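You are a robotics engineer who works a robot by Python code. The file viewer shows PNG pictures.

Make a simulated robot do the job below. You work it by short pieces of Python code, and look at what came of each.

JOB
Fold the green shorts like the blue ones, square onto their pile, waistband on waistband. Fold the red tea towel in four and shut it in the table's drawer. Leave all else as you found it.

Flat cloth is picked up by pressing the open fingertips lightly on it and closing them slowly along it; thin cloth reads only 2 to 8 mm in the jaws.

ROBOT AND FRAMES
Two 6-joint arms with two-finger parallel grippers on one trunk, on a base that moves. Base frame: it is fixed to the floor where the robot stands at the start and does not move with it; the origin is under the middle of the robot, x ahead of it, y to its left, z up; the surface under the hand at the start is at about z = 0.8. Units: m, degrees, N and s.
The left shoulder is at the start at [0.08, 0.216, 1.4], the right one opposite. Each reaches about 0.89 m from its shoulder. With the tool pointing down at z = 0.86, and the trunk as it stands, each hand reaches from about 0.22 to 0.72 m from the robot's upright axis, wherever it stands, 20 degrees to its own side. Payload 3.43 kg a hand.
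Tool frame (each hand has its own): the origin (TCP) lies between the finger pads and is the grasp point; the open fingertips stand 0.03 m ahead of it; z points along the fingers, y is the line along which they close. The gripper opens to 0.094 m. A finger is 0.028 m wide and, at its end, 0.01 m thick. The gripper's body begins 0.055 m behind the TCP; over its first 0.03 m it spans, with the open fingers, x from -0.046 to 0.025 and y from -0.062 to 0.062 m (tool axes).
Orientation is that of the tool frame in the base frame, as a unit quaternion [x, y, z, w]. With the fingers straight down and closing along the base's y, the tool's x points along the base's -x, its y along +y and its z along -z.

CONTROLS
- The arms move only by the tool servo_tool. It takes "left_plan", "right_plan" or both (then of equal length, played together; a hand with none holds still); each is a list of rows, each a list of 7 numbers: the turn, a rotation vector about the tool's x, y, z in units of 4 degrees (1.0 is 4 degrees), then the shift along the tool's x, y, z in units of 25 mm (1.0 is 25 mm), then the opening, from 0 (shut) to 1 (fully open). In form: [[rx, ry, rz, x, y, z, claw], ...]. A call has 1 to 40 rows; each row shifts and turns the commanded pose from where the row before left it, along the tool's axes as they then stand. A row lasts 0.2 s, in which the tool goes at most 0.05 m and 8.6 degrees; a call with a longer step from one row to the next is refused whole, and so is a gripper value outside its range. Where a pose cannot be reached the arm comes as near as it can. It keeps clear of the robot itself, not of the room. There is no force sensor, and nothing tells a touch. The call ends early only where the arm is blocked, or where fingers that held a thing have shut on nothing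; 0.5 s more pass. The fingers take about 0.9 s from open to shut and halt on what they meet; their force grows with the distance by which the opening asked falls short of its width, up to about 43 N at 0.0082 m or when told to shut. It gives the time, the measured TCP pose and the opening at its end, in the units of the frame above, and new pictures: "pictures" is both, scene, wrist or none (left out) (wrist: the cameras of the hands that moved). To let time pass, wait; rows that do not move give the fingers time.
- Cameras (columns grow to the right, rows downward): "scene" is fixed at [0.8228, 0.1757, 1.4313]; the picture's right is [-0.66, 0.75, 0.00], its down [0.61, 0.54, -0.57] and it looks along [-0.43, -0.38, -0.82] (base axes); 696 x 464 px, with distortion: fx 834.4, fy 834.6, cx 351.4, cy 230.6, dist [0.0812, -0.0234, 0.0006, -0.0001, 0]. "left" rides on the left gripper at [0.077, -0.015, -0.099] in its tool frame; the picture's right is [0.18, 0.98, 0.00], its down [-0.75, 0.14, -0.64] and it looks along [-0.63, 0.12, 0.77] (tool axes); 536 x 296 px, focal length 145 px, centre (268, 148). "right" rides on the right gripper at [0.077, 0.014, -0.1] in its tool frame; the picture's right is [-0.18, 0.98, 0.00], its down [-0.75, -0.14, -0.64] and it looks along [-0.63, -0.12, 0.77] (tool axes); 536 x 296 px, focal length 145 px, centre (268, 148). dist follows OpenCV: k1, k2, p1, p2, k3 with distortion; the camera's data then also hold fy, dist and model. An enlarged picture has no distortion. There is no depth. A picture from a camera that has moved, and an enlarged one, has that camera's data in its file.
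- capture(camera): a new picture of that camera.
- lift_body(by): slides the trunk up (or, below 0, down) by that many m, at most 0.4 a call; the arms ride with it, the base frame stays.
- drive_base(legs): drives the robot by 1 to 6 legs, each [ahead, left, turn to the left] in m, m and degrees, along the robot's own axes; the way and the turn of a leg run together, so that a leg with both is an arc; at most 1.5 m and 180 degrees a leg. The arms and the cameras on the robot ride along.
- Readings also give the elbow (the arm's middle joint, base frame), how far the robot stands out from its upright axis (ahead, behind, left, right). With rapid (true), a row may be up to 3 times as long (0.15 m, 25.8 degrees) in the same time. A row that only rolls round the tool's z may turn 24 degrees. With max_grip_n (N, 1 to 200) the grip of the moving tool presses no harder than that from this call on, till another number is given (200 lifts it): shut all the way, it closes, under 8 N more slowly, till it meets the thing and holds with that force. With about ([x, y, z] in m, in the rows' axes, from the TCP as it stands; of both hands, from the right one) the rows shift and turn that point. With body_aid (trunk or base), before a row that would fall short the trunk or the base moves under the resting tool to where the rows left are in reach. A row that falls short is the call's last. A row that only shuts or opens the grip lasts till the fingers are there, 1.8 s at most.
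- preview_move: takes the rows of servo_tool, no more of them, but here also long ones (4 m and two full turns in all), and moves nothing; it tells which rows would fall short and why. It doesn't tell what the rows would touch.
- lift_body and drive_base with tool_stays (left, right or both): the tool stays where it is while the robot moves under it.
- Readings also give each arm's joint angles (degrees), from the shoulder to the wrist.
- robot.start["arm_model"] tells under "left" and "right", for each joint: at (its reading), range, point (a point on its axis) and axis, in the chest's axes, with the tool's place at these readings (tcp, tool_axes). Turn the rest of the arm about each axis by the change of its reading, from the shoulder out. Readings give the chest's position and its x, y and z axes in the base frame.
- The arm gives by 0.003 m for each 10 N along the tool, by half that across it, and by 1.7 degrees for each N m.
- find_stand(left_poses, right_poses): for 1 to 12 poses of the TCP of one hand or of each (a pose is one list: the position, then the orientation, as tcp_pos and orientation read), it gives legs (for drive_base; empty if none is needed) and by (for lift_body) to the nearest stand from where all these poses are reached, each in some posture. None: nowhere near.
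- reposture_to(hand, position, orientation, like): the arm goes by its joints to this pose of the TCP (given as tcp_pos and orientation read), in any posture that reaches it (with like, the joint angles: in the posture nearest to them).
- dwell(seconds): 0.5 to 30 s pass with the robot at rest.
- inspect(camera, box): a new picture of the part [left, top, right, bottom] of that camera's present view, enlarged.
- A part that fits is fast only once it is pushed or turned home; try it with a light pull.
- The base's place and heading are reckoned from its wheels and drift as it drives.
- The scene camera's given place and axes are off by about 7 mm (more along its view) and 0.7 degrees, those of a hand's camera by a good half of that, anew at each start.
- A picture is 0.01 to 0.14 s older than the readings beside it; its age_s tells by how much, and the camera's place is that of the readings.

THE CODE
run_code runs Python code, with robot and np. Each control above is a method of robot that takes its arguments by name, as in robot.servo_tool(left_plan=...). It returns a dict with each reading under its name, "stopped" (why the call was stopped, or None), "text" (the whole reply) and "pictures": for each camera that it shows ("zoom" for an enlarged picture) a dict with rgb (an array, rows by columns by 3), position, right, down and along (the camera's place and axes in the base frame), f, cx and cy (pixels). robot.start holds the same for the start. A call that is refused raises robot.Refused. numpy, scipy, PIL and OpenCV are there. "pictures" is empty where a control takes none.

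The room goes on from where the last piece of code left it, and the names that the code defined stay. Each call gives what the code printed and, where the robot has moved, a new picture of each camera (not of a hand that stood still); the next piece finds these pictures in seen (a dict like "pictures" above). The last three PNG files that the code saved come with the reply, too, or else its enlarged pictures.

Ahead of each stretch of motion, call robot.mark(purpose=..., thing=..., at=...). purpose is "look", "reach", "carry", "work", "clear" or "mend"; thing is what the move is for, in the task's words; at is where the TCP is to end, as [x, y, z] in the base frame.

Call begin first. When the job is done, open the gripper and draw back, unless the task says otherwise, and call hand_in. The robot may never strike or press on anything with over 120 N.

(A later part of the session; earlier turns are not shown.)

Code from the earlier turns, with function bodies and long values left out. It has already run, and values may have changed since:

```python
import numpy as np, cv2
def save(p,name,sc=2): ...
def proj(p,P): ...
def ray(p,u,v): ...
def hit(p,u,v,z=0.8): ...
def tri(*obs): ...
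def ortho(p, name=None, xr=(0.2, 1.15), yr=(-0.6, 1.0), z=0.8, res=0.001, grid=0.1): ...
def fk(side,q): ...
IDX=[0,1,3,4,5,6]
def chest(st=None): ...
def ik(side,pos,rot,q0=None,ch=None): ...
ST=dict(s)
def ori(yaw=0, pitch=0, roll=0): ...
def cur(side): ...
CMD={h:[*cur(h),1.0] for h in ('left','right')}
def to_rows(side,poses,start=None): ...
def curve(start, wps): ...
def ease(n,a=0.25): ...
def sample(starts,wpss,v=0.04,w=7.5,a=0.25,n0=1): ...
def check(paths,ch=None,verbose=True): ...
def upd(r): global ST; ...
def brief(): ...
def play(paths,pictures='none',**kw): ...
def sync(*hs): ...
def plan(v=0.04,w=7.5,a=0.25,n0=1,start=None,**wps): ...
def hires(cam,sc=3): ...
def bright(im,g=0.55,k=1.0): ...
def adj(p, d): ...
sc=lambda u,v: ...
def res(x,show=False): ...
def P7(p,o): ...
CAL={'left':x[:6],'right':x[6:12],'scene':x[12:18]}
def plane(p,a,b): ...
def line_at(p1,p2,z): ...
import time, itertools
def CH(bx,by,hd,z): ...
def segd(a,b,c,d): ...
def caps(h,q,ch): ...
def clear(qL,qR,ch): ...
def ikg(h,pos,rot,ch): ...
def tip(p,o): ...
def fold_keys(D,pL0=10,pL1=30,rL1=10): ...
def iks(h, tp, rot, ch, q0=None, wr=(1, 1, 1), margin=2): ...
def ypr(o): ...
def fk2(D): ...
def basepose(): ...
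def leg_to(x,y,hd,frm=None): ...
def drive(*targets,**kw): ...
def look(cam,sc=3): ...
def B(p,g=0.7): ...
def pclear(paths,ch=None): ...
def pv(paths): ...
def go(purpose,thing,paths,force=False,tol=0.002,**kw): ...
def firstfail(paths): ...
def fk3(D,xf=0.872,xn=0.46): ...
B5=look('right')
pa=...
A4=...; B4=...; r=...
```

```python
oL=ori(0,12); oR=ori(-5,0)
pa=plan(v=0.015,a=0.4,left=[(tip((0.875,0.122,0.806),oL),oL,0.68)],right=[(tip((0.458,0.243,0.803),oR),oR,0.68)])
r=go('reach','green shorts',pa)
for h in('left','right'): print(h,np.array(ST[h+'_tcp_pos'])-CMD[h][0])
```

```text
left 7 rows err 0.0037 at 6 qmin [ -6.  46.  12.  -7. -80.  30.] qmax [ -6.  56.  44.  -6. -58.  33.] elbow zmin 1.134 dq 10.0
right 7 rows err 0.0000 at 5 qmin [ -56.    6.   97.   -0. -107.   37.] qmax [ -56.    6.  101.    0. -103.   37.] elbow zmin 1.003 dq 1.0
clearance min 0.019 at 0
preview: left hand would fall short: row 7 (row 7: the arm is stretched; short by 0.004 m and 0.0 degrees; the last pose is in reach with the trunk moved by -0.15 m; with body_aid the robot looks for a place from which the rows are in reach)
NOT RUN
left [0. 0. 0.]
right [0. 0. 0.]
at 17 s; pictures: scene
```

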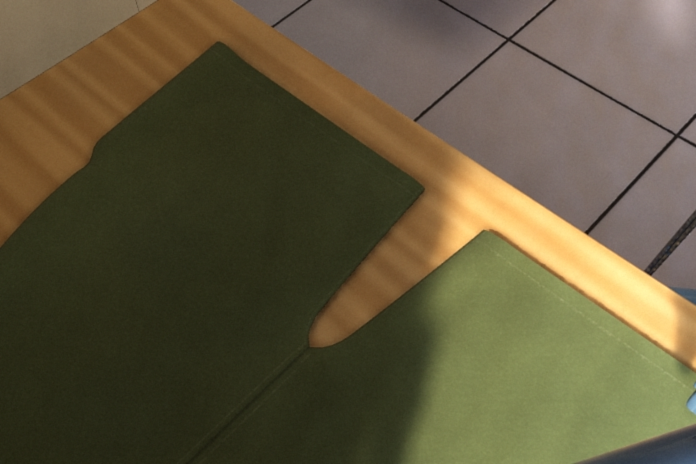

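```python
for pit in (16,20,24,28):
  for yaw in (0,-12):
    o=ori(yaw,pit); q,e=ik('left',tip((0.875,0.09,0.804),o),o); print(pit,yaw,q.round(0),round(e,4))
```

```text
16 0 [-10.  55.   0.  12. -11. -54.  39.] 0.0085
16 -12 [ -8.  55.   0.  12.  -7. -52.  24.] 0.0042
20 0 [-10.  55.   0.  12. -14. -51.  42.] 0.0014
20 -12 [ -9.  48.   0.  26.  -9. -56.  25.] 0.0
24 0 [-11.  47.   0.  28. -17. -56.  42.] 0.0
24 -12 [-10.  43.   0.  36. -10. -56.  26.] 0.0
28 0 [-12.  43.   0.  35. -20. -56.  44.] 0.0
28 -12 [-10.  39.   0.  42. -12. -55.  27.] 0.0
at 17 s; pictures: none, as the robot has not moved
```

```python
oL=ori(-8,23); oR=ori(-5,0)
pa=plan(v=0.015,a=0.4,left=[(tip((0.882,0.122,0.808),oL),oL,0.68)],right=[(tip((0.458,0.243,0.803),oR),oR,0.68)])
r=go('reach','green shorts',pa)
def dev():
    for h in('left','right'): print(h,'meas-cmd mm',((np.array(ST[h+'_tcp_pos'])-CMD[h][0])*1000).round(1),'rot',(cur(h)[1]*CMD[h][1].inv()).as_rotvec(degrees=True).round(1),'w',ST[h+'_gripper_width'])
dev()
def zf(cam,box=[200,70,340,165]): return robot.inspect(camera=cam,box=box)['pictures']['zoom']
save(B(zf('left')),'a.png',2); save(B(zf('right'),0.9),'b.png',2)
```

```text
left 7 rows err 0.0000 at 4 qmin [ -7.  40.  41. -10. -79.  26.] qmax [ -6.  45.  46.  -6. -61.  30.] elbow zmin 1.107 dq 4.0
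right 7 rows err 0.0000 at 5 qmin [ -56.    6.   97.   -0. -107.   37.] qmax [ -56.    6.  101.    0. -103.   37.] elbow zmin 1.003 dq 1.0
clearance min 0.005 at 6
preview: left hand would fall short: row 6 (row 6: the arm would meet the other arm; short by 0.003 m and 1.0 degrees; the last pose is in reach with the trunk moved by -0.25 m; with body_aid the robot looks for a place from which the rows are in reach)
NOT RUN
left meas-cmd mm [0. 0. 0.] rot [0. 0. 0.] w 0.065
right meas-cmd mm [0. 0. 0.] rot [0. 0. 0.] w 0.066
at 17 s; pictures: scene, a.png, b.png
```

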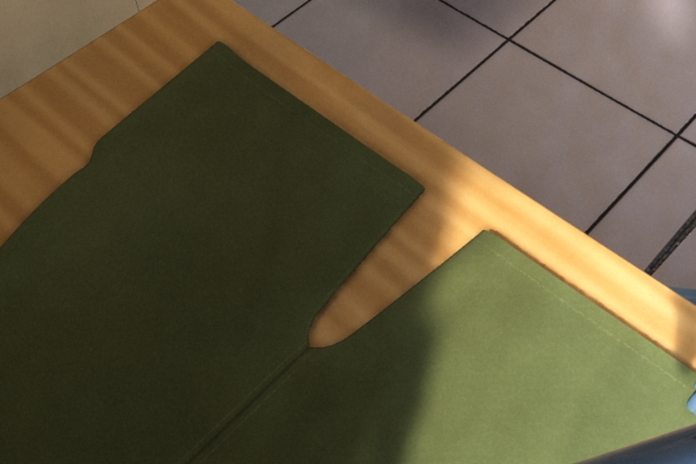

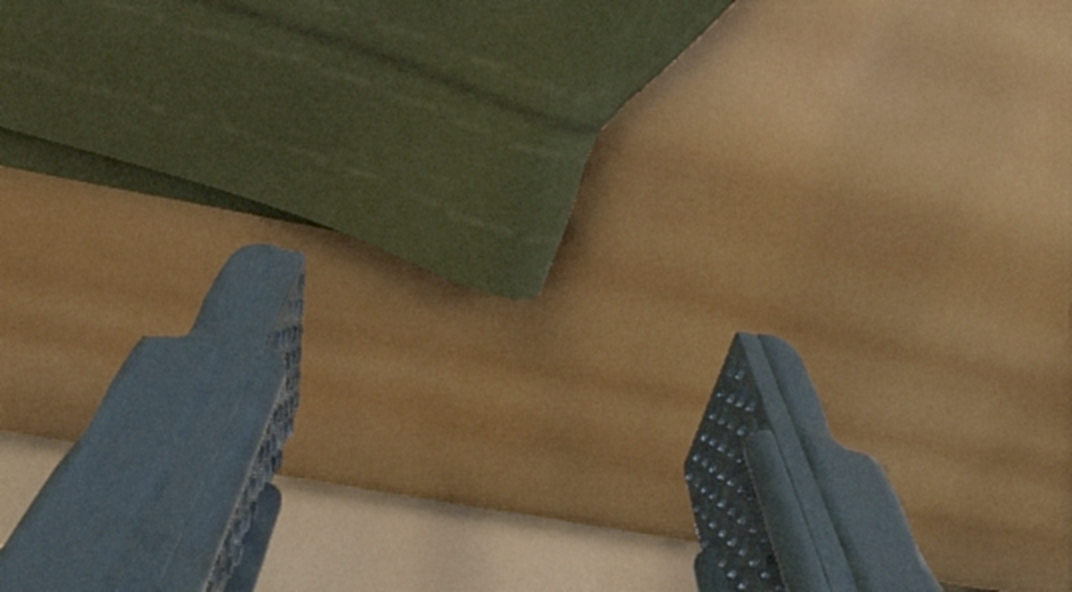

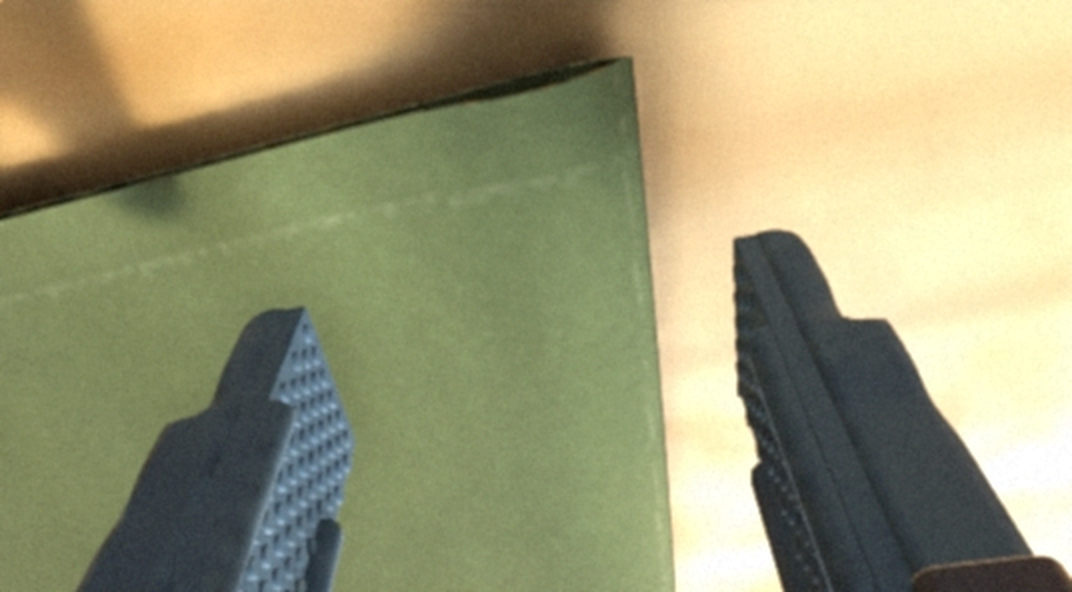

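```python
ch=chest()
for (yl,pl,xl),(pr,rr) in itertools.product([(-8,20,0.88),(-8,22,0.882),(0,22,0.882),(0,24,0.885)],[(0,0),(4,2),(8,3)]):
    oL=ori(yl,pl); oR=ori(-5,pr,rr); o=[]
    for yL,yR in ((0.122,0.243),(0.092,0.213)):
        qL,eL=ik('left',tip((xl,yL,0.807),oL),oL); qR,eR=ik('right',tip((0.458,yR,0.803),oR),oR)
        o+=[round(eL*1000,1),round(qL[3]),round(eR*1000,1),round(qR[0],1),round(clear(qL,qR,ch)*1000)]
    print(yl,pl,pr,rr,o)
```

```text
-8 20 0 0 [np.float64(0.0), 37, np.float64(0.0), np.float64(-56.1), 18, np.float64(0.0), 21, np.float64(0.0), np.float64(-52.3), 60]
-8 20 4 2 [np.float64(0.0), 37, np.float64(0.0), np.float64(-56.6), 32, np.float64(0.0), 21, np.float64(0.0), np.float64(-52.6), 73]
-8 20 8 3 [np.float64(0.0), 37, np.float64(3.1), np.float64(-57.0), 46, np.float64(0.0), 21, np.float64(0.0), np.float64(-53.5), 87]
-8 22 0 0 [np.float64(0.0), 40, np.float64(0.0), np.float64(-56.1), 10, np.float64(0.0), 26, np.float64(0.0), np.float64(-52.3), 45]
-8 22 4 2 [np.float64(0.0), 40, np.float64(0.0), np.float64(-56.6), 25, np.float64(0.0), 26, np.float64(0.0), np.float64(-52.6), 59]
-8 22 8 3 [np.float64(0.0), 40, np.float64(3.1), np.float64(-57.0), 38, np.float64(0.0), 26, np.float64(0.0), np.float64(-53.5), 72]
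0 22 0 0 [np.float64(0.0), 36, np.float64(0.0), np.float64(-56.1), 16, np.float64(0.2), 12, np.float64(0.0), np.float64(-52.3), 76]
0 22 4 2 [np.float64(0.0), 36, np.float64(0.0), np.float64(-56.6), 30, np.float64(0.2), 12, np.float64(0.0), np.float64(-52.6), 89]
0 22 8 3 [np.float64(0.0), 36, np.float64(3.1), np.float64(-57.0), 44, np.float64(0.2), 12, np.float64(0.0), np.float64(-53.5), 102]
0 24 0 0 [np.float64(0.0), 37, np.float64(0.0), np.float64(-56.1), 10, np.float64(0.0), 20, np.float64(0.0), np.float64(-52.3), 56]
0 24 4 2 [np.float64(0.0), 37, np.float64(0.0), np.float64(-56.6), 24, np.float64(0.0), 20, np.float64(0.0), np.float64(-52.6), 69]
0 24 8 3 [np.float64(0.0), 37, np.float64(3.1), np.float64(-57.0), 38, np.float64(0.0), 20, np.float64(0.0), np.float64(-53.5), 82]
at 17 s; pictures: none, as the robot has not moved
```

```python
oL=ori(-8,21); oR=ori(-5,4,2)
pa=plan(v=0.015,a=0.4,left=[(tip((0.880,0.121,0.808),oL),oL,0.68)],right=[(tip((0.459,0.241,0.804),oR),oR,0.68)])
r=go('reach','green shorts',pa)
dev()
if r: save(B(zf('left')),'a.png',2); save(B(zf('right'),0.9),'b.png',2)
```

```text
left 7 rows err 0.0000 at 4 qmin [ -7.  42.  39.  -9. -79.  26.] qmax [ -6.  45.  45.  -6. -62.  30.] elbow zmin 1.115 dq 4.0
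right 7 rows err 0.0000 at 5 qmin [ -56.    3.  100.   -1. -107.   37.] qmax [-56.   6. 101.  -0. -99.  37.] elbow zmin 1.000 dq 2.0
clearance min 0.016 at 0
preview: every row is in reach
left [0.8694, 0.1225, 0.8363] [0.065, 0.981, -0.012, 0.181] w 0.065 cmd [0.8694 0.1225 0.836 ] q [-6.9, 41.9, 0.0, 39.0, -9.3, -61.9, 26.4]
right [0.4569, 0.2407, 0.8343] [0.042, 0.998, 0.015, 0.034] w 0.066 cmd [0.4568 0.2401 0.8339] q [-56.3, 3.2, 0.0, 100.3, -0.8, -99.4, 37.0]
base [0.141, 0.2639, -23.8] chest [0.1409, 0.2643, 1.36] out [0.76, 0.4, 0.32, 0.37] t 19.2
left meas-cmd mm [0.  0.  0.3] rot [0.  0.1 0.4] w 0.065
right meas-cmd mm [0.1 0.6 0.4] rot [-0.1  0.2  0.1] w 0.066
at 19 s; pictures: scene, right, left, a.png, b.png
```

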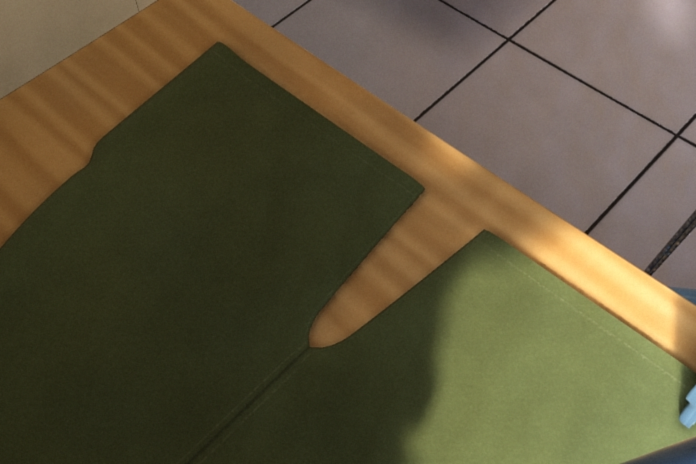

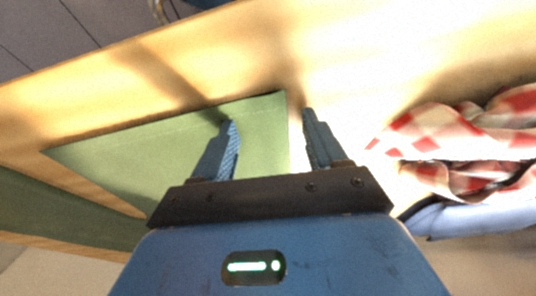

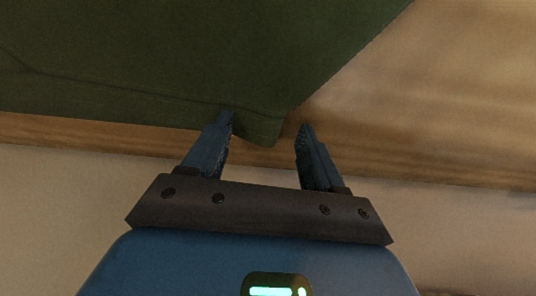

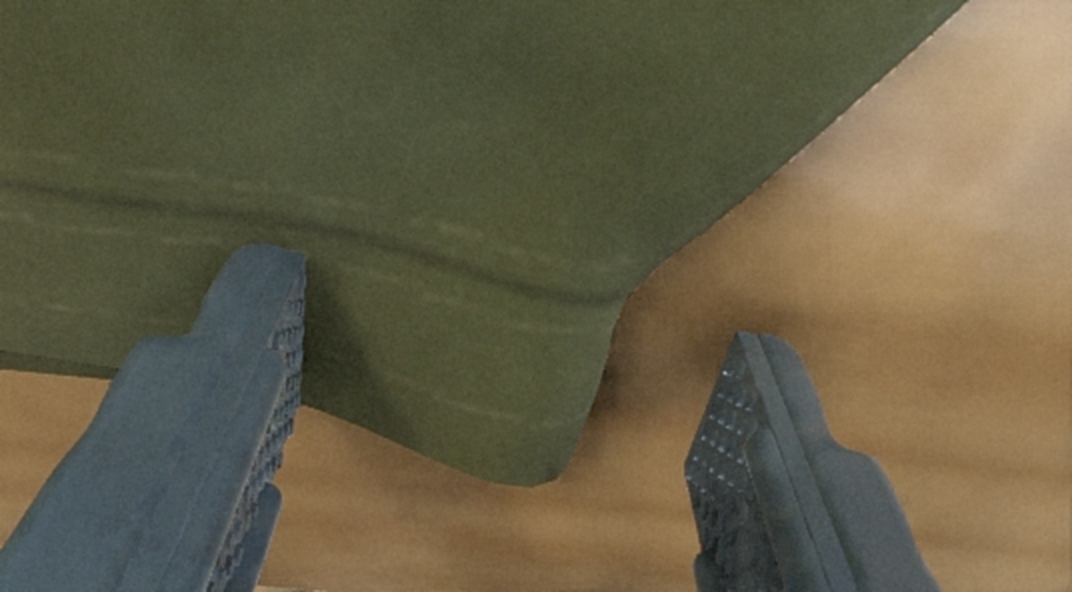

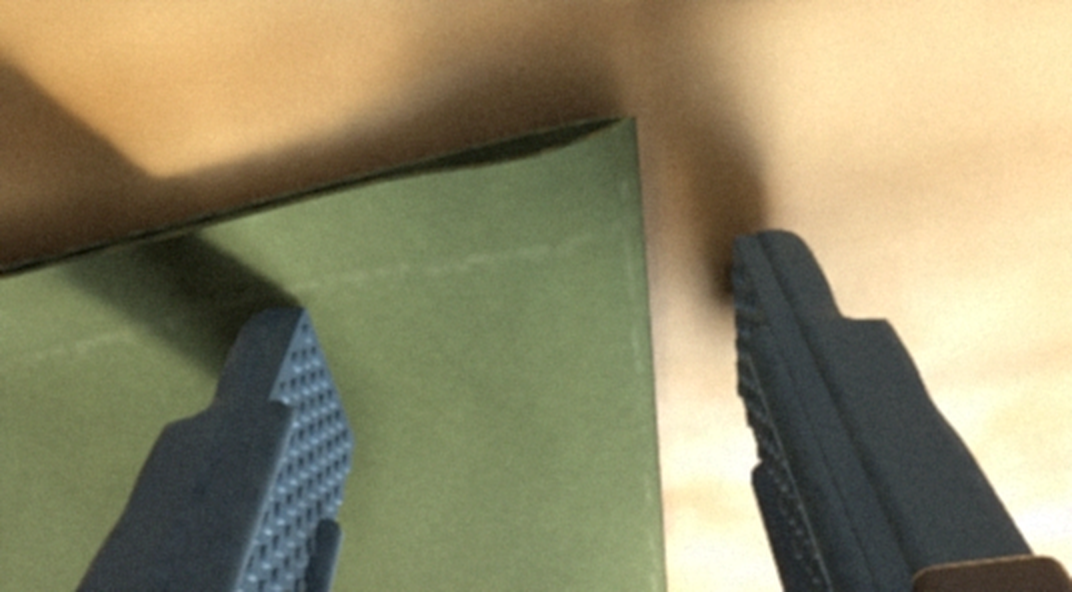

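```python
def pinch_path(h,dz=-0.002,side=0.0,n=9,frac=0.9):
    # side: +1/-1: the TCP moves along tool y so that the finger on that side stays put
    p,o,g=CMD[h]; p=np.array(p); ax=o.apply([0,1,0]); ax[2]=0; ax/=np.linalg.norm(ax)
    gs=list(np.linspace(g,0.14,n+1)[1:])+[0,0,0]; out=[(p+[0,0,dz],o,g)]
    prev=g
    for gg in gs:
        out.append((p+[0,0,dz]+side*ax*frac*(g-max(prev,0.06))*0.047,o,gg)); prev=gg
    return out
pa={'left':pinch_path('left',side=-1),'right':pinch_path('right',side=-1)}
r=go('reach','green shorts',pa)
dev()
if r: save(B(zf('left')),'a.png',2); save(B(zf('right'),0.9),'b.png',2)
```

```text
left 13 rows err 0.0000 at 0 qmin [ -9.  42.  30. -10. -61.  26.] qmax [ -7.  46.  38.  -9. -57.  29.] elbow zmin 1.116 dq 1.0
right 13 rows err 0.0000 at 11 qmin [-56.   1. 100.  -1. -99.  34.] qmax [-53.   3. 103.  -1. -99.  37.] elbow zmin 0.998 dq 0.0
clearance min 0.029 at 0
preview: every row is in reach
left [0.8663, 0.0982, 0.8361] [0.066, 0.981, -0.015, 0.183] w 0.006 cmd [0.8657 0.0965 0.834 ] q [-9.1, 45.9, 0.0, 31.0, -10.2, -58.1, 29.4]
right [0.4542, 0.2162, 0.833] [0.039, 0.998, 0.017, 0.035] w 0.0 cmd [0.4546 0.214  0.8319] q [-53.1, 0.8, 0.0, 102.9, -0.4, -99.3, 33.6]
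base [0.141, 0.264, -23.8] chest [0.1402, 0.2651, 1.3599] out [0.76, 0.4, 0.32, 0.37] t 22.1
left meas-cmd mm [0.6 1.7 2.1] rot [-0.3 -0.1  0.2] w 0.006
right meas-cmd mm [-0.4  2.2  1.1] rot [0.1 0.1 0.5] w 0.0
at 23 s; pictures: scene, right, left, a.png, b.png
```

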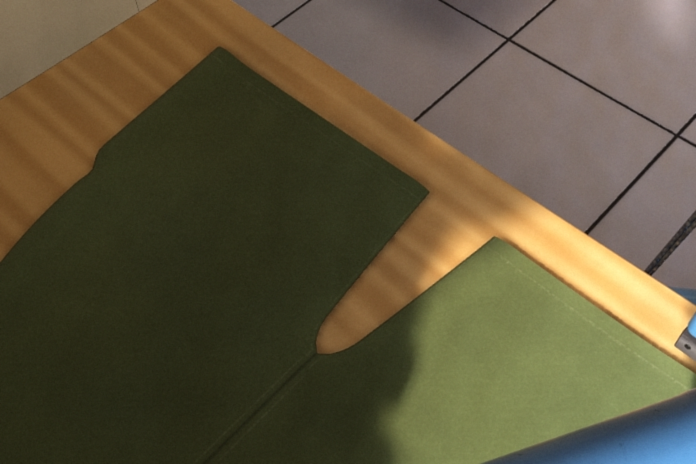

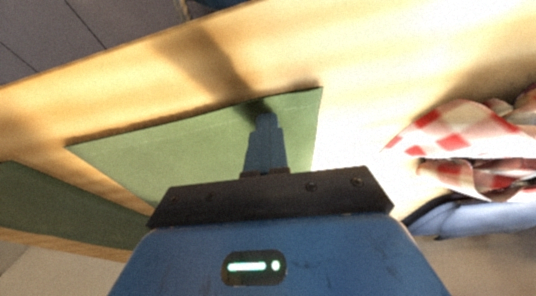

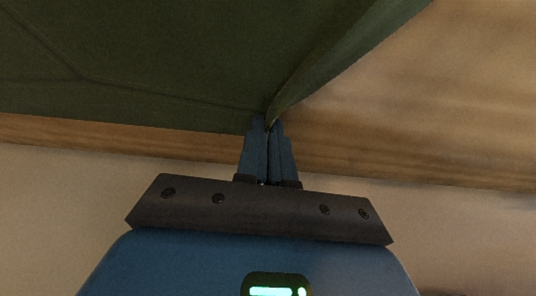

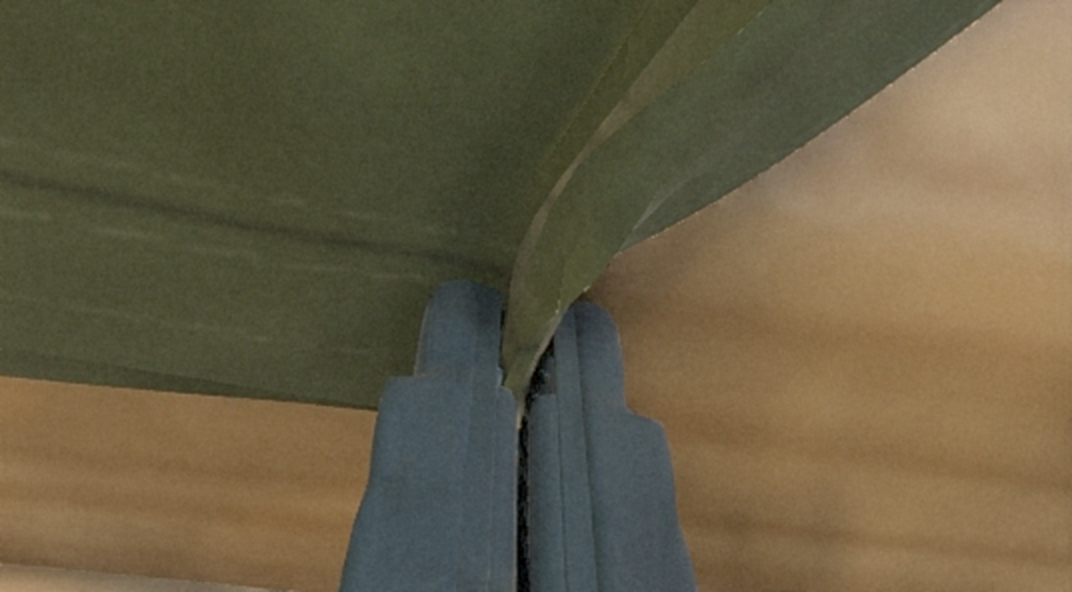

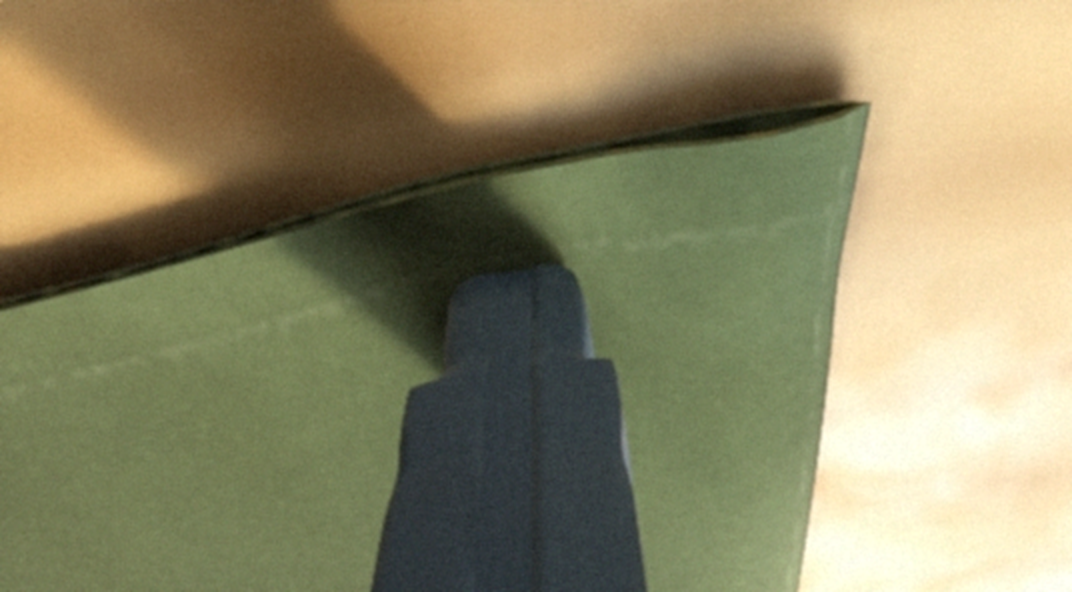

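```python
B6=look('right'); S6=adj(robot.capture(camera='scene')['pictures']['scene'],CAL['scene'])
ortho(B(B6,0.9),'b.png',xr=(0.33,0.68),yr=(-0.15,0.4),z=0.805,res=0.0005,grid=0.05)
ortho(B(S6),'c.png',xr=(0.3,1.05),yr=(-0.55,0.35),z=0.805,grid=0.05)
for x_,y_,pit,rl in [(0.462,0.234,0,0),(0.465,0.236,0,-1),(0.47,0.24,0,-1)]:
    o=ori(-5,pit,rl); q,e=ik('right',tip((x_,y_,0.80),o),o); print(q.round(1),e,clear(ST['left_joint angles'],q,chest()))
```

```text
[ -54.6    5.6    0.    96.7    0.1 -102.3   35.6] 3.78343137318723e-08 0.028020267029068693
[ -55.1    6.6    0.    95.5   -0.8 -102.7   35.9] 6.968812676432281e-11 0.024403271458171963
[ -55.2    7.6    0.    94.2   -0.8 -102.4   36. ] 3.2325872822496833e-10 0.02057422490924611
at 23 s; pictures: b.png, c.png
```

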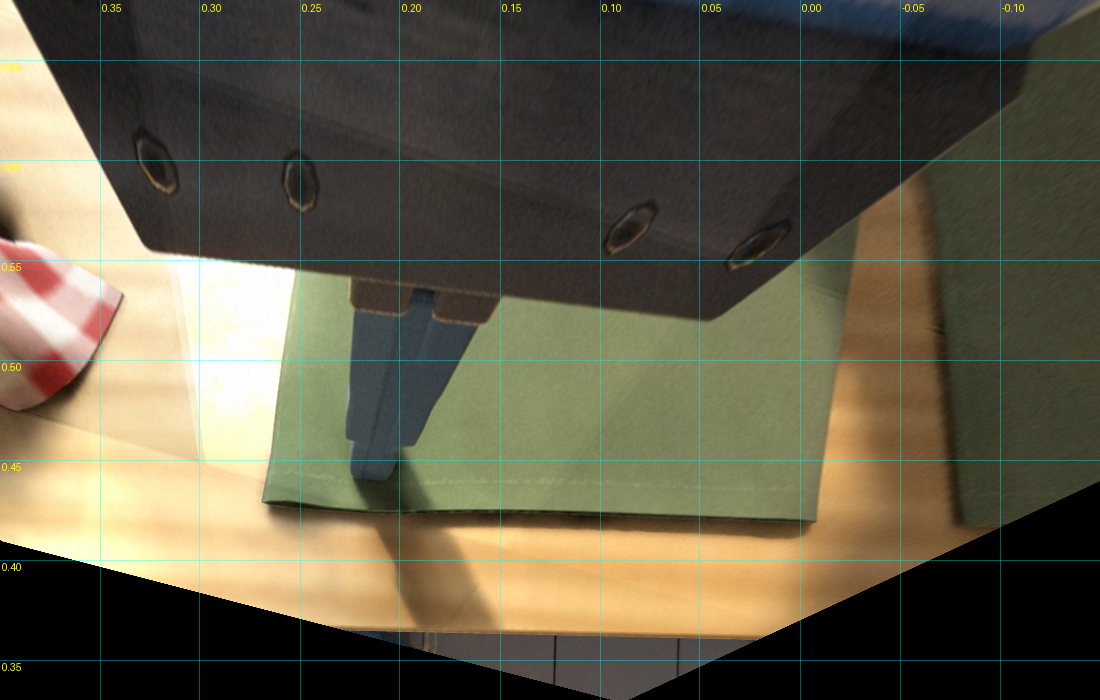

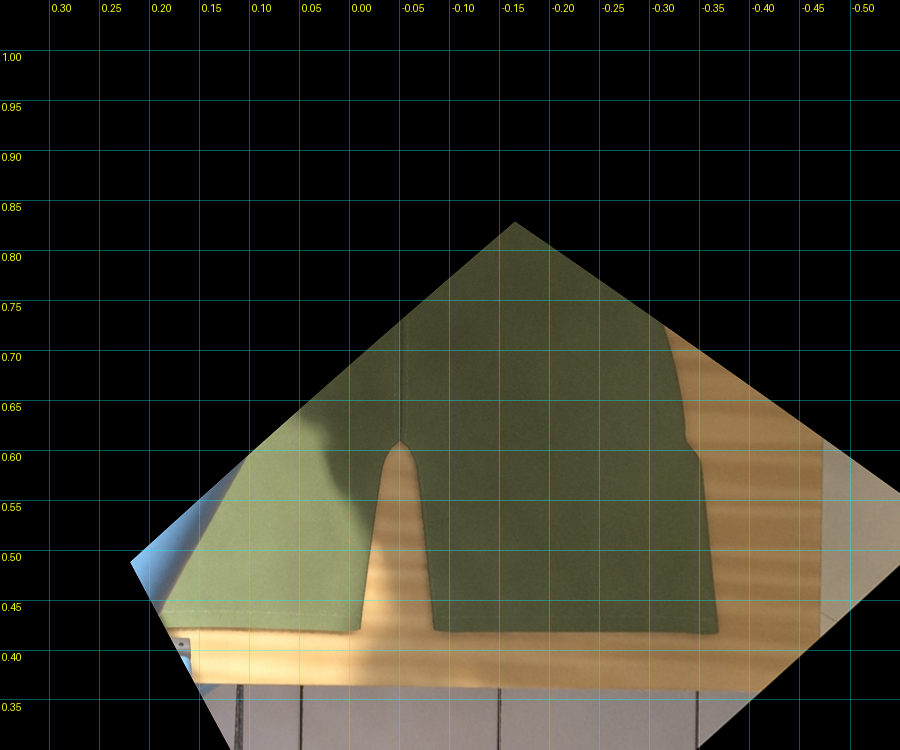

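```python
oR=ori(-5,0,0)
pa=plan(v=0.006,a=0.3,right=[(tip((0.459,0.218,0.816),oR),oR,0.15),(tip((0.461,0.228,0.818),oR),oR,0.55)])
p=pa['right'][-1]; pa['right']+=[p]
pa['right']+=plan(v=0.007,a=0.3,start={'right':p},right=[(tip((0.461,0.228,0.801),oR),oR,0.55)])['right']
sv=CMD['right']; CMD['right']=list(pa['right'][-1]); pa['right']+=pinch_path('right',side=-1,n=8,frac=0.7); CMD['right']=sv
r=go('mend','green shorts',pa)
dev()
if r: save(B(zf('right'),0.9),'b.png',2)
```

```text
right 24 rows err 0.0000 at 5 qmin [ -54.    1.   97.   -0. -106.   33.] qmax [ -52.    5.  103.    0. -100.   35.] elbow zmin 0.999 dq 2.0
clearance min 0.018 at 6
preview: every row is in reach
left [0.8661, 0.0974, 0.8361] [0.066, 0.981, -0.015, 0.183] w 0.006 cmd [0.8657 0.0965 0.834 ] q [-9.1, 45.9, 0.0, 31.1, -10.2, -58.0, 29.4]
right [0.4603, 0.214, 0.8323] [0.041, 0.999, 0.004, 0.001] w 0.0088 cmd [0.4596 0.2119 0.829 ] q [-52.0, 3.7, 0.0, 99.4, 0.4, -102.9, 32.7]
base [0.141, 0.264, -23.8] chest [0.14, 0.2649, 1.3599] out [0.76, 0.4, 0.32, 0.37] t 28.3
left meas-cmd mm [0.4 0.9 2.1] rot [-0.3 -0.1  0.2] w 0.006
right meas-cmd mm [0.7 2.1 3.3] rot [ 0.5 -0.1  0.3] w 0.0088
at 28 s; pictures: scene, right, b.png
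```

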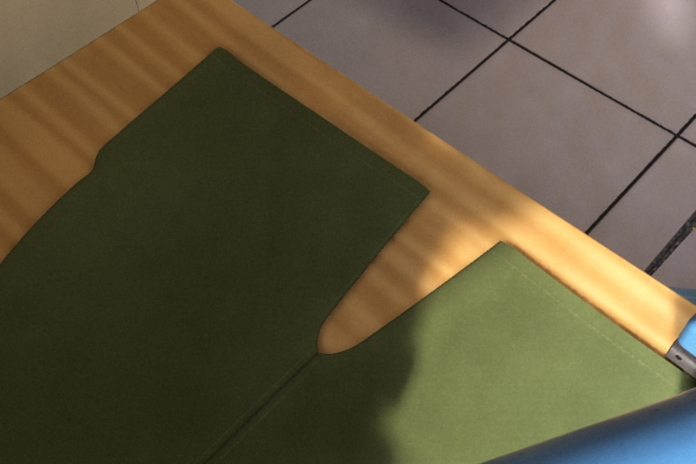

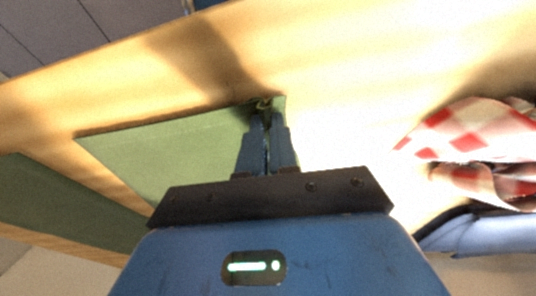

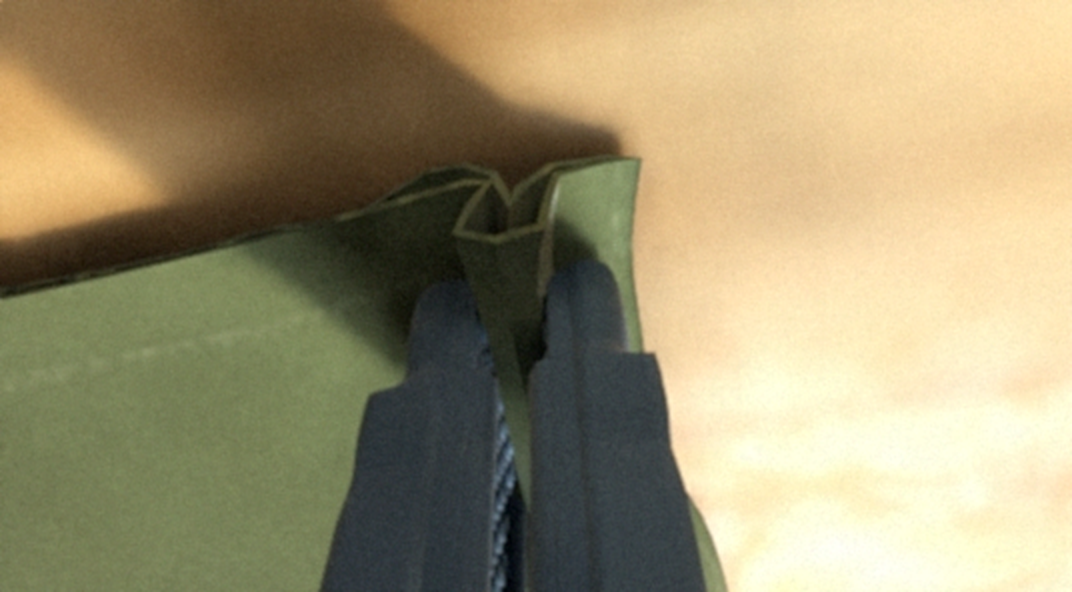

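```python
def tipof(h,src=None):
    p,o=(src or CMD[h])[:2]; return np.array(p)+o.apply([0,0,0.03])
print(tipof('left'),tipof('right'))
bx,by,hd=basepose()
def keys(h,ks,ch,g=0.0,wr=(2,1,2),margin=4):
    out=[]
    for tp,o in ks:
        q,oo,e=iks(h,tp,o,ch,wr=wr,margin=margin); out.append((tip(tp,oo),oo,g)); print(' ',h,np.round(tp,3),ypr(oo),q[IDX].round(0),round(e,4))
    return out
D=0.22
L1=keys('left',[((0.875,0.086,0.85),ori(-6,21)),((0.872,0.056,0.898),ori(-4,21))],chest())
R1=keys('right',[((0.464,0.17,0.915),ori(-4,15,-5)),((0.472,0.062,1.022),ori(0,35,-15))],chest())
pa=plan(v=0.025,w=5,left=L1,right=R1); check(pa); pclear(pa); pv(pa)
ch2=CH(bx,by-D,hd,1.36)
L2=keys('left',[((0.875,-0.195,0.86),ori(0,25,10)),((0.877,-0.207,0.825),ori(0,25,15))],ch2)
R2=keys('right',[((0.464,-0.265,0.93),ori(0,15,15)),((0.458,-0.305,0.825),ori(3,0,40))],ch2)
```

```text
[0.8764 0.095  0.806 ] [0.4596 0.2119 0.799 ]
  left [0.875 0.086 0.85 ] [-6 21  0] [-10.  44.  42. -11. -68.  31.] 0.0
  left [0.872 0.056 0.898] [-4 21  0] [-13.  47.  45. -12. -75.  34.] 0.0
  right [0.464 0.17  0.915] [-4 16 -3] [ -53.   -1.  125.  -12. -111.   28.] 0.0
  right [0.472 0.062 1.022] [  0  33 -18] [ -48.   -5.  143.  -32. -111.   11.] 0.0
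left 14 rows err 0.0000 at 2 qmin [-13.  44.  30. -12. -75.  29.] qmax [ -9.  47.  45. -10. -58.  34.] elbow zmin 1.126 dq 3.0
right 14 rows err 0.0000 at 13 qmin [ -53.   -5.  101.  -32. -114.   11.] qmax [ -48.    3.  143.   -1. -103.   33.] elbow zmin 0.996 dq 5.0
clearance min 0.025 at 2
preview: every row is in reach
  left [ 0.875 -0.195  0.86 ] [ 0 34  4] [-20.  56.  16. -34. -53.  61.] 0.0
  left [ 0.877 -0.207  0.825] [-1 41 -3] [-20.  51.  16. -40. -39.  67.] 0.0001
  right [ 0.464 -0.265  0.93 ] [ 0 20 15] [   4.   -4.  128.   24. -111.  -19.] 0.0
  right [ 0.458 -0.305  0.825] [ 0 15 37] [  18.    5.   92.   38. -111.  -38.] 0.0
at 28 s; pictures: scene
```

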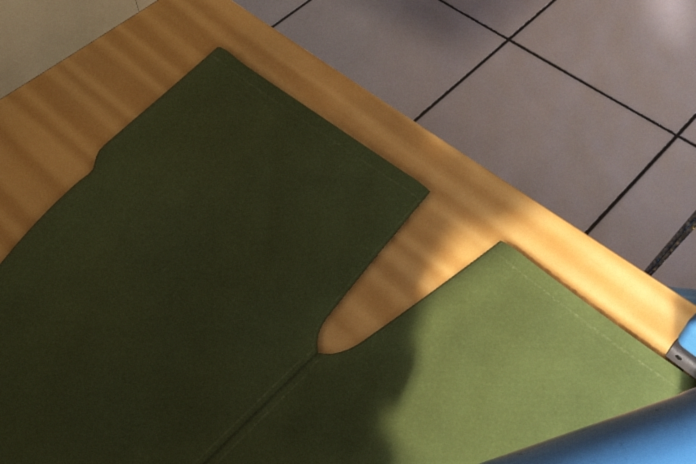

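```python
r=go('work','green shorts',pa); dev()
```

```text
left 14 rows err 0.0000 at 2 qmin [-13.  44.  30. -12. -75.  29.] qmax [ -9.  47.  45. -10. -58.  34.] elbow zmin 1.126 dq 3.0
right 14 rows err 0.0000 at 13 qmin [ -53.   -5.  101.  -32. -114.   11.] qmax [ -48.    3.  143.   -1. -103.   33.] elbow zmin 0.996 dq 5.0
clearance min 0.025 at 2
preview: every row is in reach
left [0.862, 0.057, 0.9252] [0.032, 0.983, -0.007, 0.183] w 0.0043 cmd [0.8613 0.0567 0.926 ] q [-13.0, 46.7, 0.0, 46.0, -11.7, -75.1, 34.5]
right [0.4578, 0.0712, 1.0448] [0.047, 0.947, -0.152, 0.28] w 0.0075 cmd [0.4563 0.0715 1.0457] q [-48.2, -4.6, 0.0, 142.9, -32.3, -111.6, 10.5]
base [0.141, 0.2639, -23.8] chest [0.1417, 0.264, 1.3599] out [0.77, 0.4, 0.32, 0.37] t 31.6
left meas-cmd mm [ 0.7  0.3 -0.8] rot [-0.1 -0.1  0.2] w 0.0043
right meas-cmd mm [ 1.5 -0.3 -0.9] rot [ 0.1  0.5 -0. ] w 0.0075
at 32 s; pictures: scene, right, left
```

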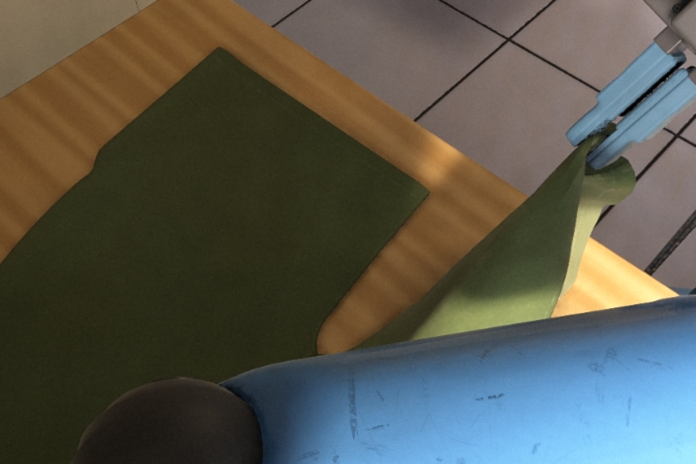

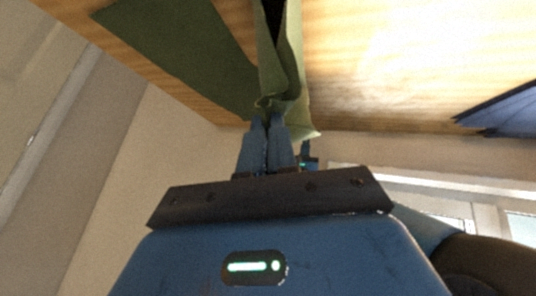

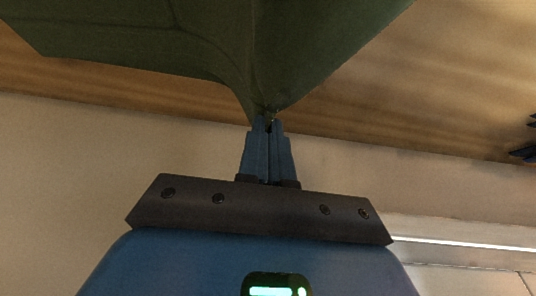

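```python
bx,by,hd=basepose()
robot.mark(purpose='work',thing='green shorts',at=[0.862,-0.163,0.925])
r=drive((bx+0.002,by-D,hd)); brief()
A7=look('left'); B7=look('right'); save(B(A7),'a.png',1); save(B(B7),'b.png',1)
```

```text
legs [[ 0.091 -0.2    0.   ]]
left [0.8647, -0.1578, 0.9248] [0.03, 0.983, -0.006, 0.183] w 0.0043 cmd [ 0.8647 -0.1578  0.9248] q [-13.0, 46.7, 0.0, 46.0, -11.7, -75.0, 34.6]
right [0.4608, -0.1453, 1.0445] [0.046, 0.946, -0.151, 0.282] w 0.0075 cmd [ 0.4608 -0.1453  1.0445] q [-48.1, -4.8, 0.0, 143.0, -32.3, -111.2, 10.5]
base [0.1425, 0.0459, -23.8] chest [0.1439, 0.0466, 1.3599] out [0.77, 0.4, 0.35, 0.35] t 34.1
at 35 s; pictures: scene, right, left, a.png, b.png
```

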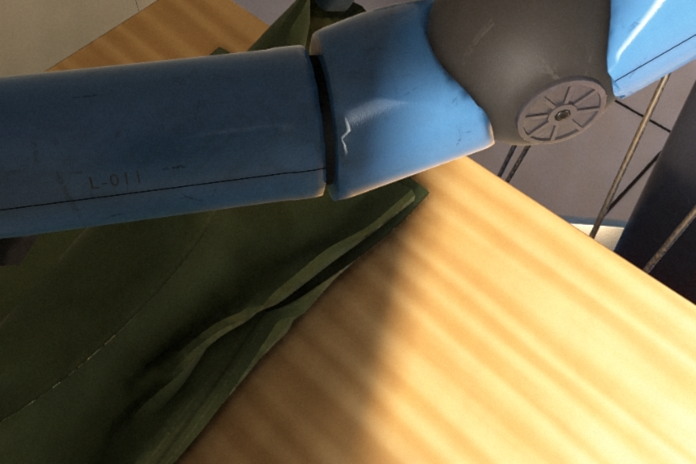

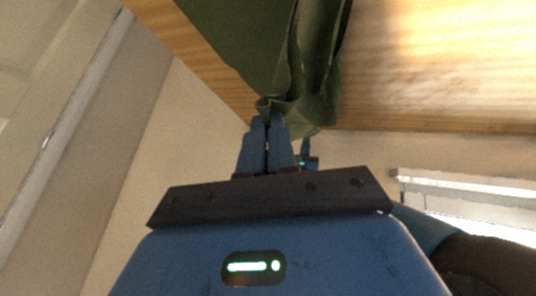

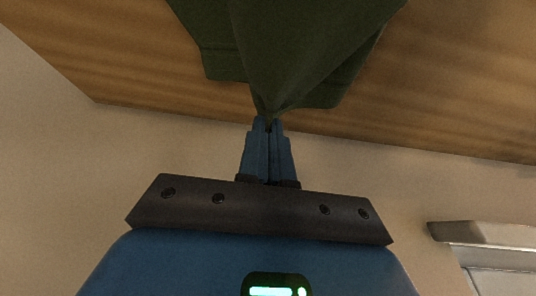

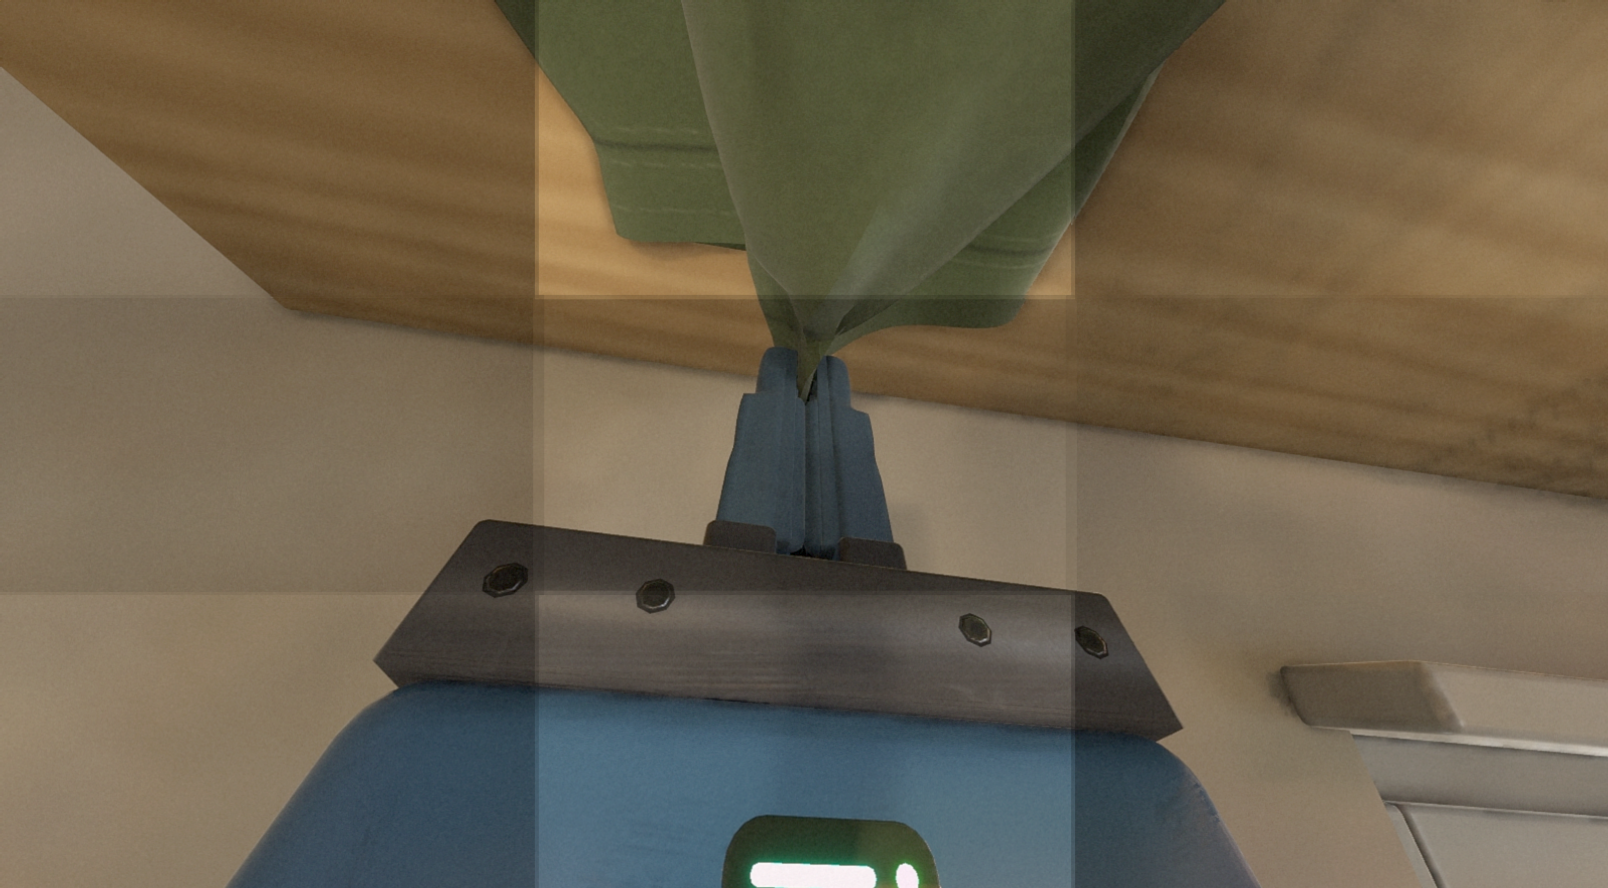

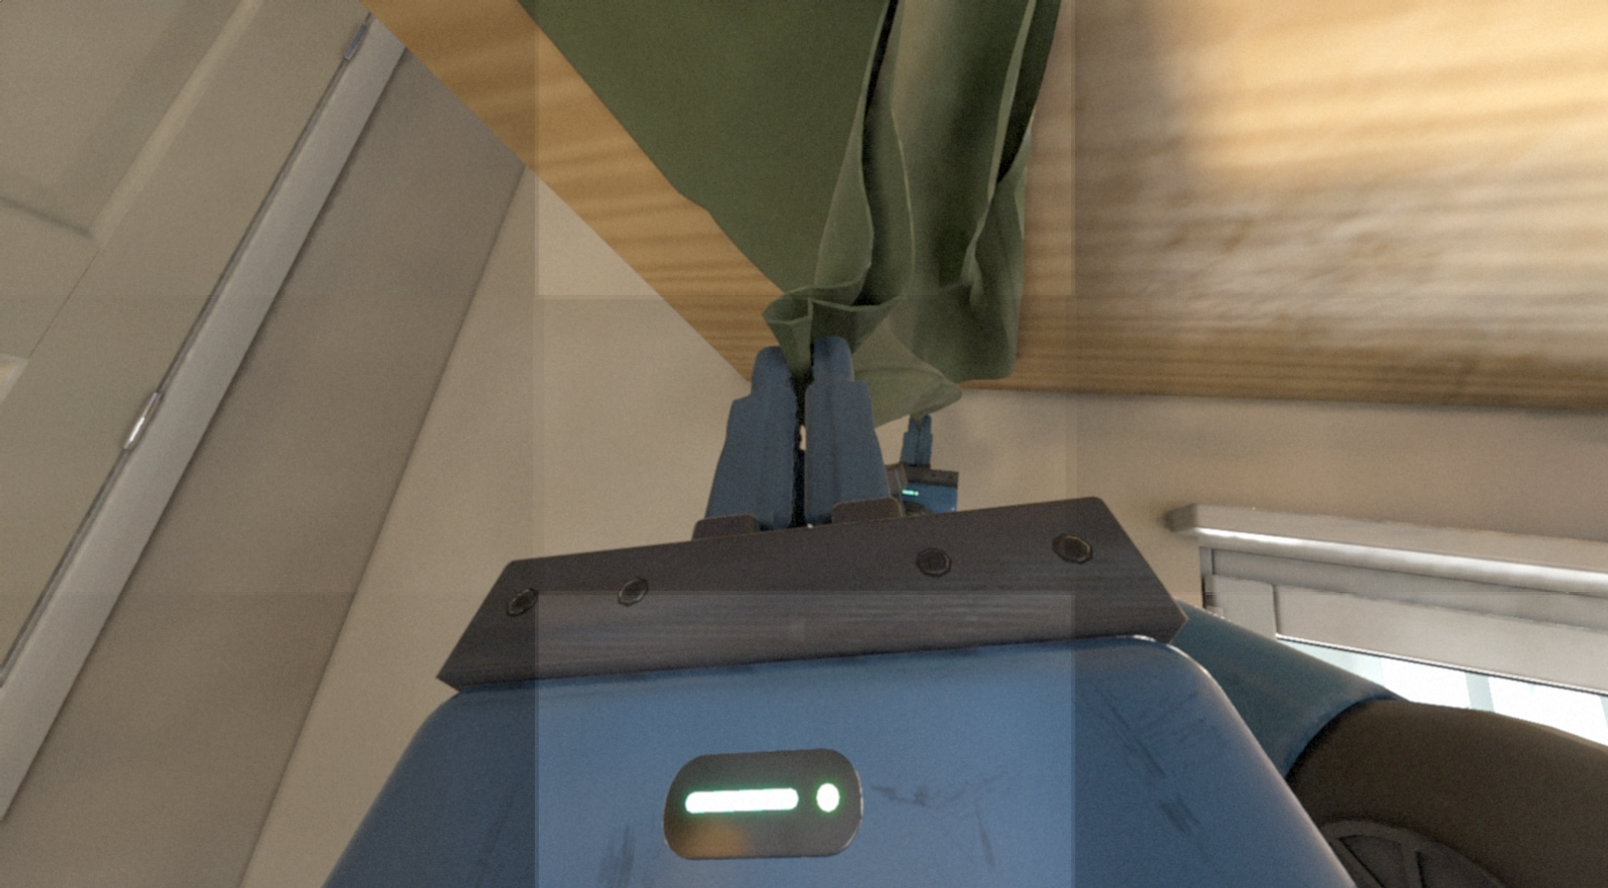

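```python
print(tipof('left'),tipof('right'), hit(A7,618,238,0.808))
L2=keys('left',[((0.876,-0.188,0.868),ori(0,28,3)),((0.877,-0.203,0.828),ori(0,30,5))],chest())
R2=keys('right',[((0.466,-0.255,0.94),ori(0,20,10)),((0.458,-0.305,0.828),ori(3,0,40))],chest())
pa=plan(v=0.025,w=5,left=L2,right=R2)
r=go('work','green shorts',pa); dev()
if r: A7=look('left'); B7=look('right'); save(B(A7),'a.png',1); save(B(B7),'b.png',1)
```

```text
[ 0.8755 -0.1585  0.8968] [ 0.4764 -0.1547  1.0206] [ 0.8978 -0.2528  0.808 ]
  left [ 0.876 -0.188  0.868] [ 0 28  3] [-18.  55.  23. -24. -60.  51.] 0.0
  left [ 0.877 -0.203  0.828] [ 0 39 -2] [-20.  52.  16. -37. -42.  65.] 0.0
  right [ 0.466 -0.255  0.94 ] [ 0 20 10] [  -0.   -5.  132.   19. -111.  -17.] 0.0
  right [ 0.458 -0.305  0.828] [ 0 16 37] [  20.    4.   94.   39. -111.  -39.] 0.0
left 15 rows err 0.0000 at 9 qmin [-20.  47.  16. -37. -74.  35.] qmax [-13.  55.  45. -12. -42.  65.] elbow zmin 1.140 dq 5.0
right 15 rows err 0.0000 at 9 qmin [ -45.   -8.   94.  -29. -111.  -39.] qmax [  20.    4.  145.   39. -108.    9.] elbow zmin 0.996 dq 9.0
clearance min 0.081 at 0
preview: every row is in reach
left [0.8578, -0.2013, 0.852] [0.006, 0.943, -0.02, 0.333] w 0.0043 cmd [ 0.8583 -0.2018  0.8514] q [-19.8, 50.5, 0.0, 18.9, -35.8, -43.3, 63.6]
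right [0.452, -0.3219, 0.8514] [-0.044, 0.94, 0.311, 0.131] w 0.0077 cmd [ 0.4514 -0.323   0.8511] q [19.6, 4.1, 0.0, 94.1, 38.7, -111.0, -38.5]
base [0.1424, 0.0463, -23.7] chest [0.1435, 0.0479, 1.3599] out [0.79, 0.4, 0.35, 0.4] t 38.0
left meas-cmd mm [-0.5  0.5  0.6] rot [-0.2 -0.2  0.1] w 0.0043
right meas-cmd mm [0.6 1.1 0.3] rot [-0.2  0.   0.1] w 0.0077
at 38 s; pictures: scene, right, left, a.png, b.png
```

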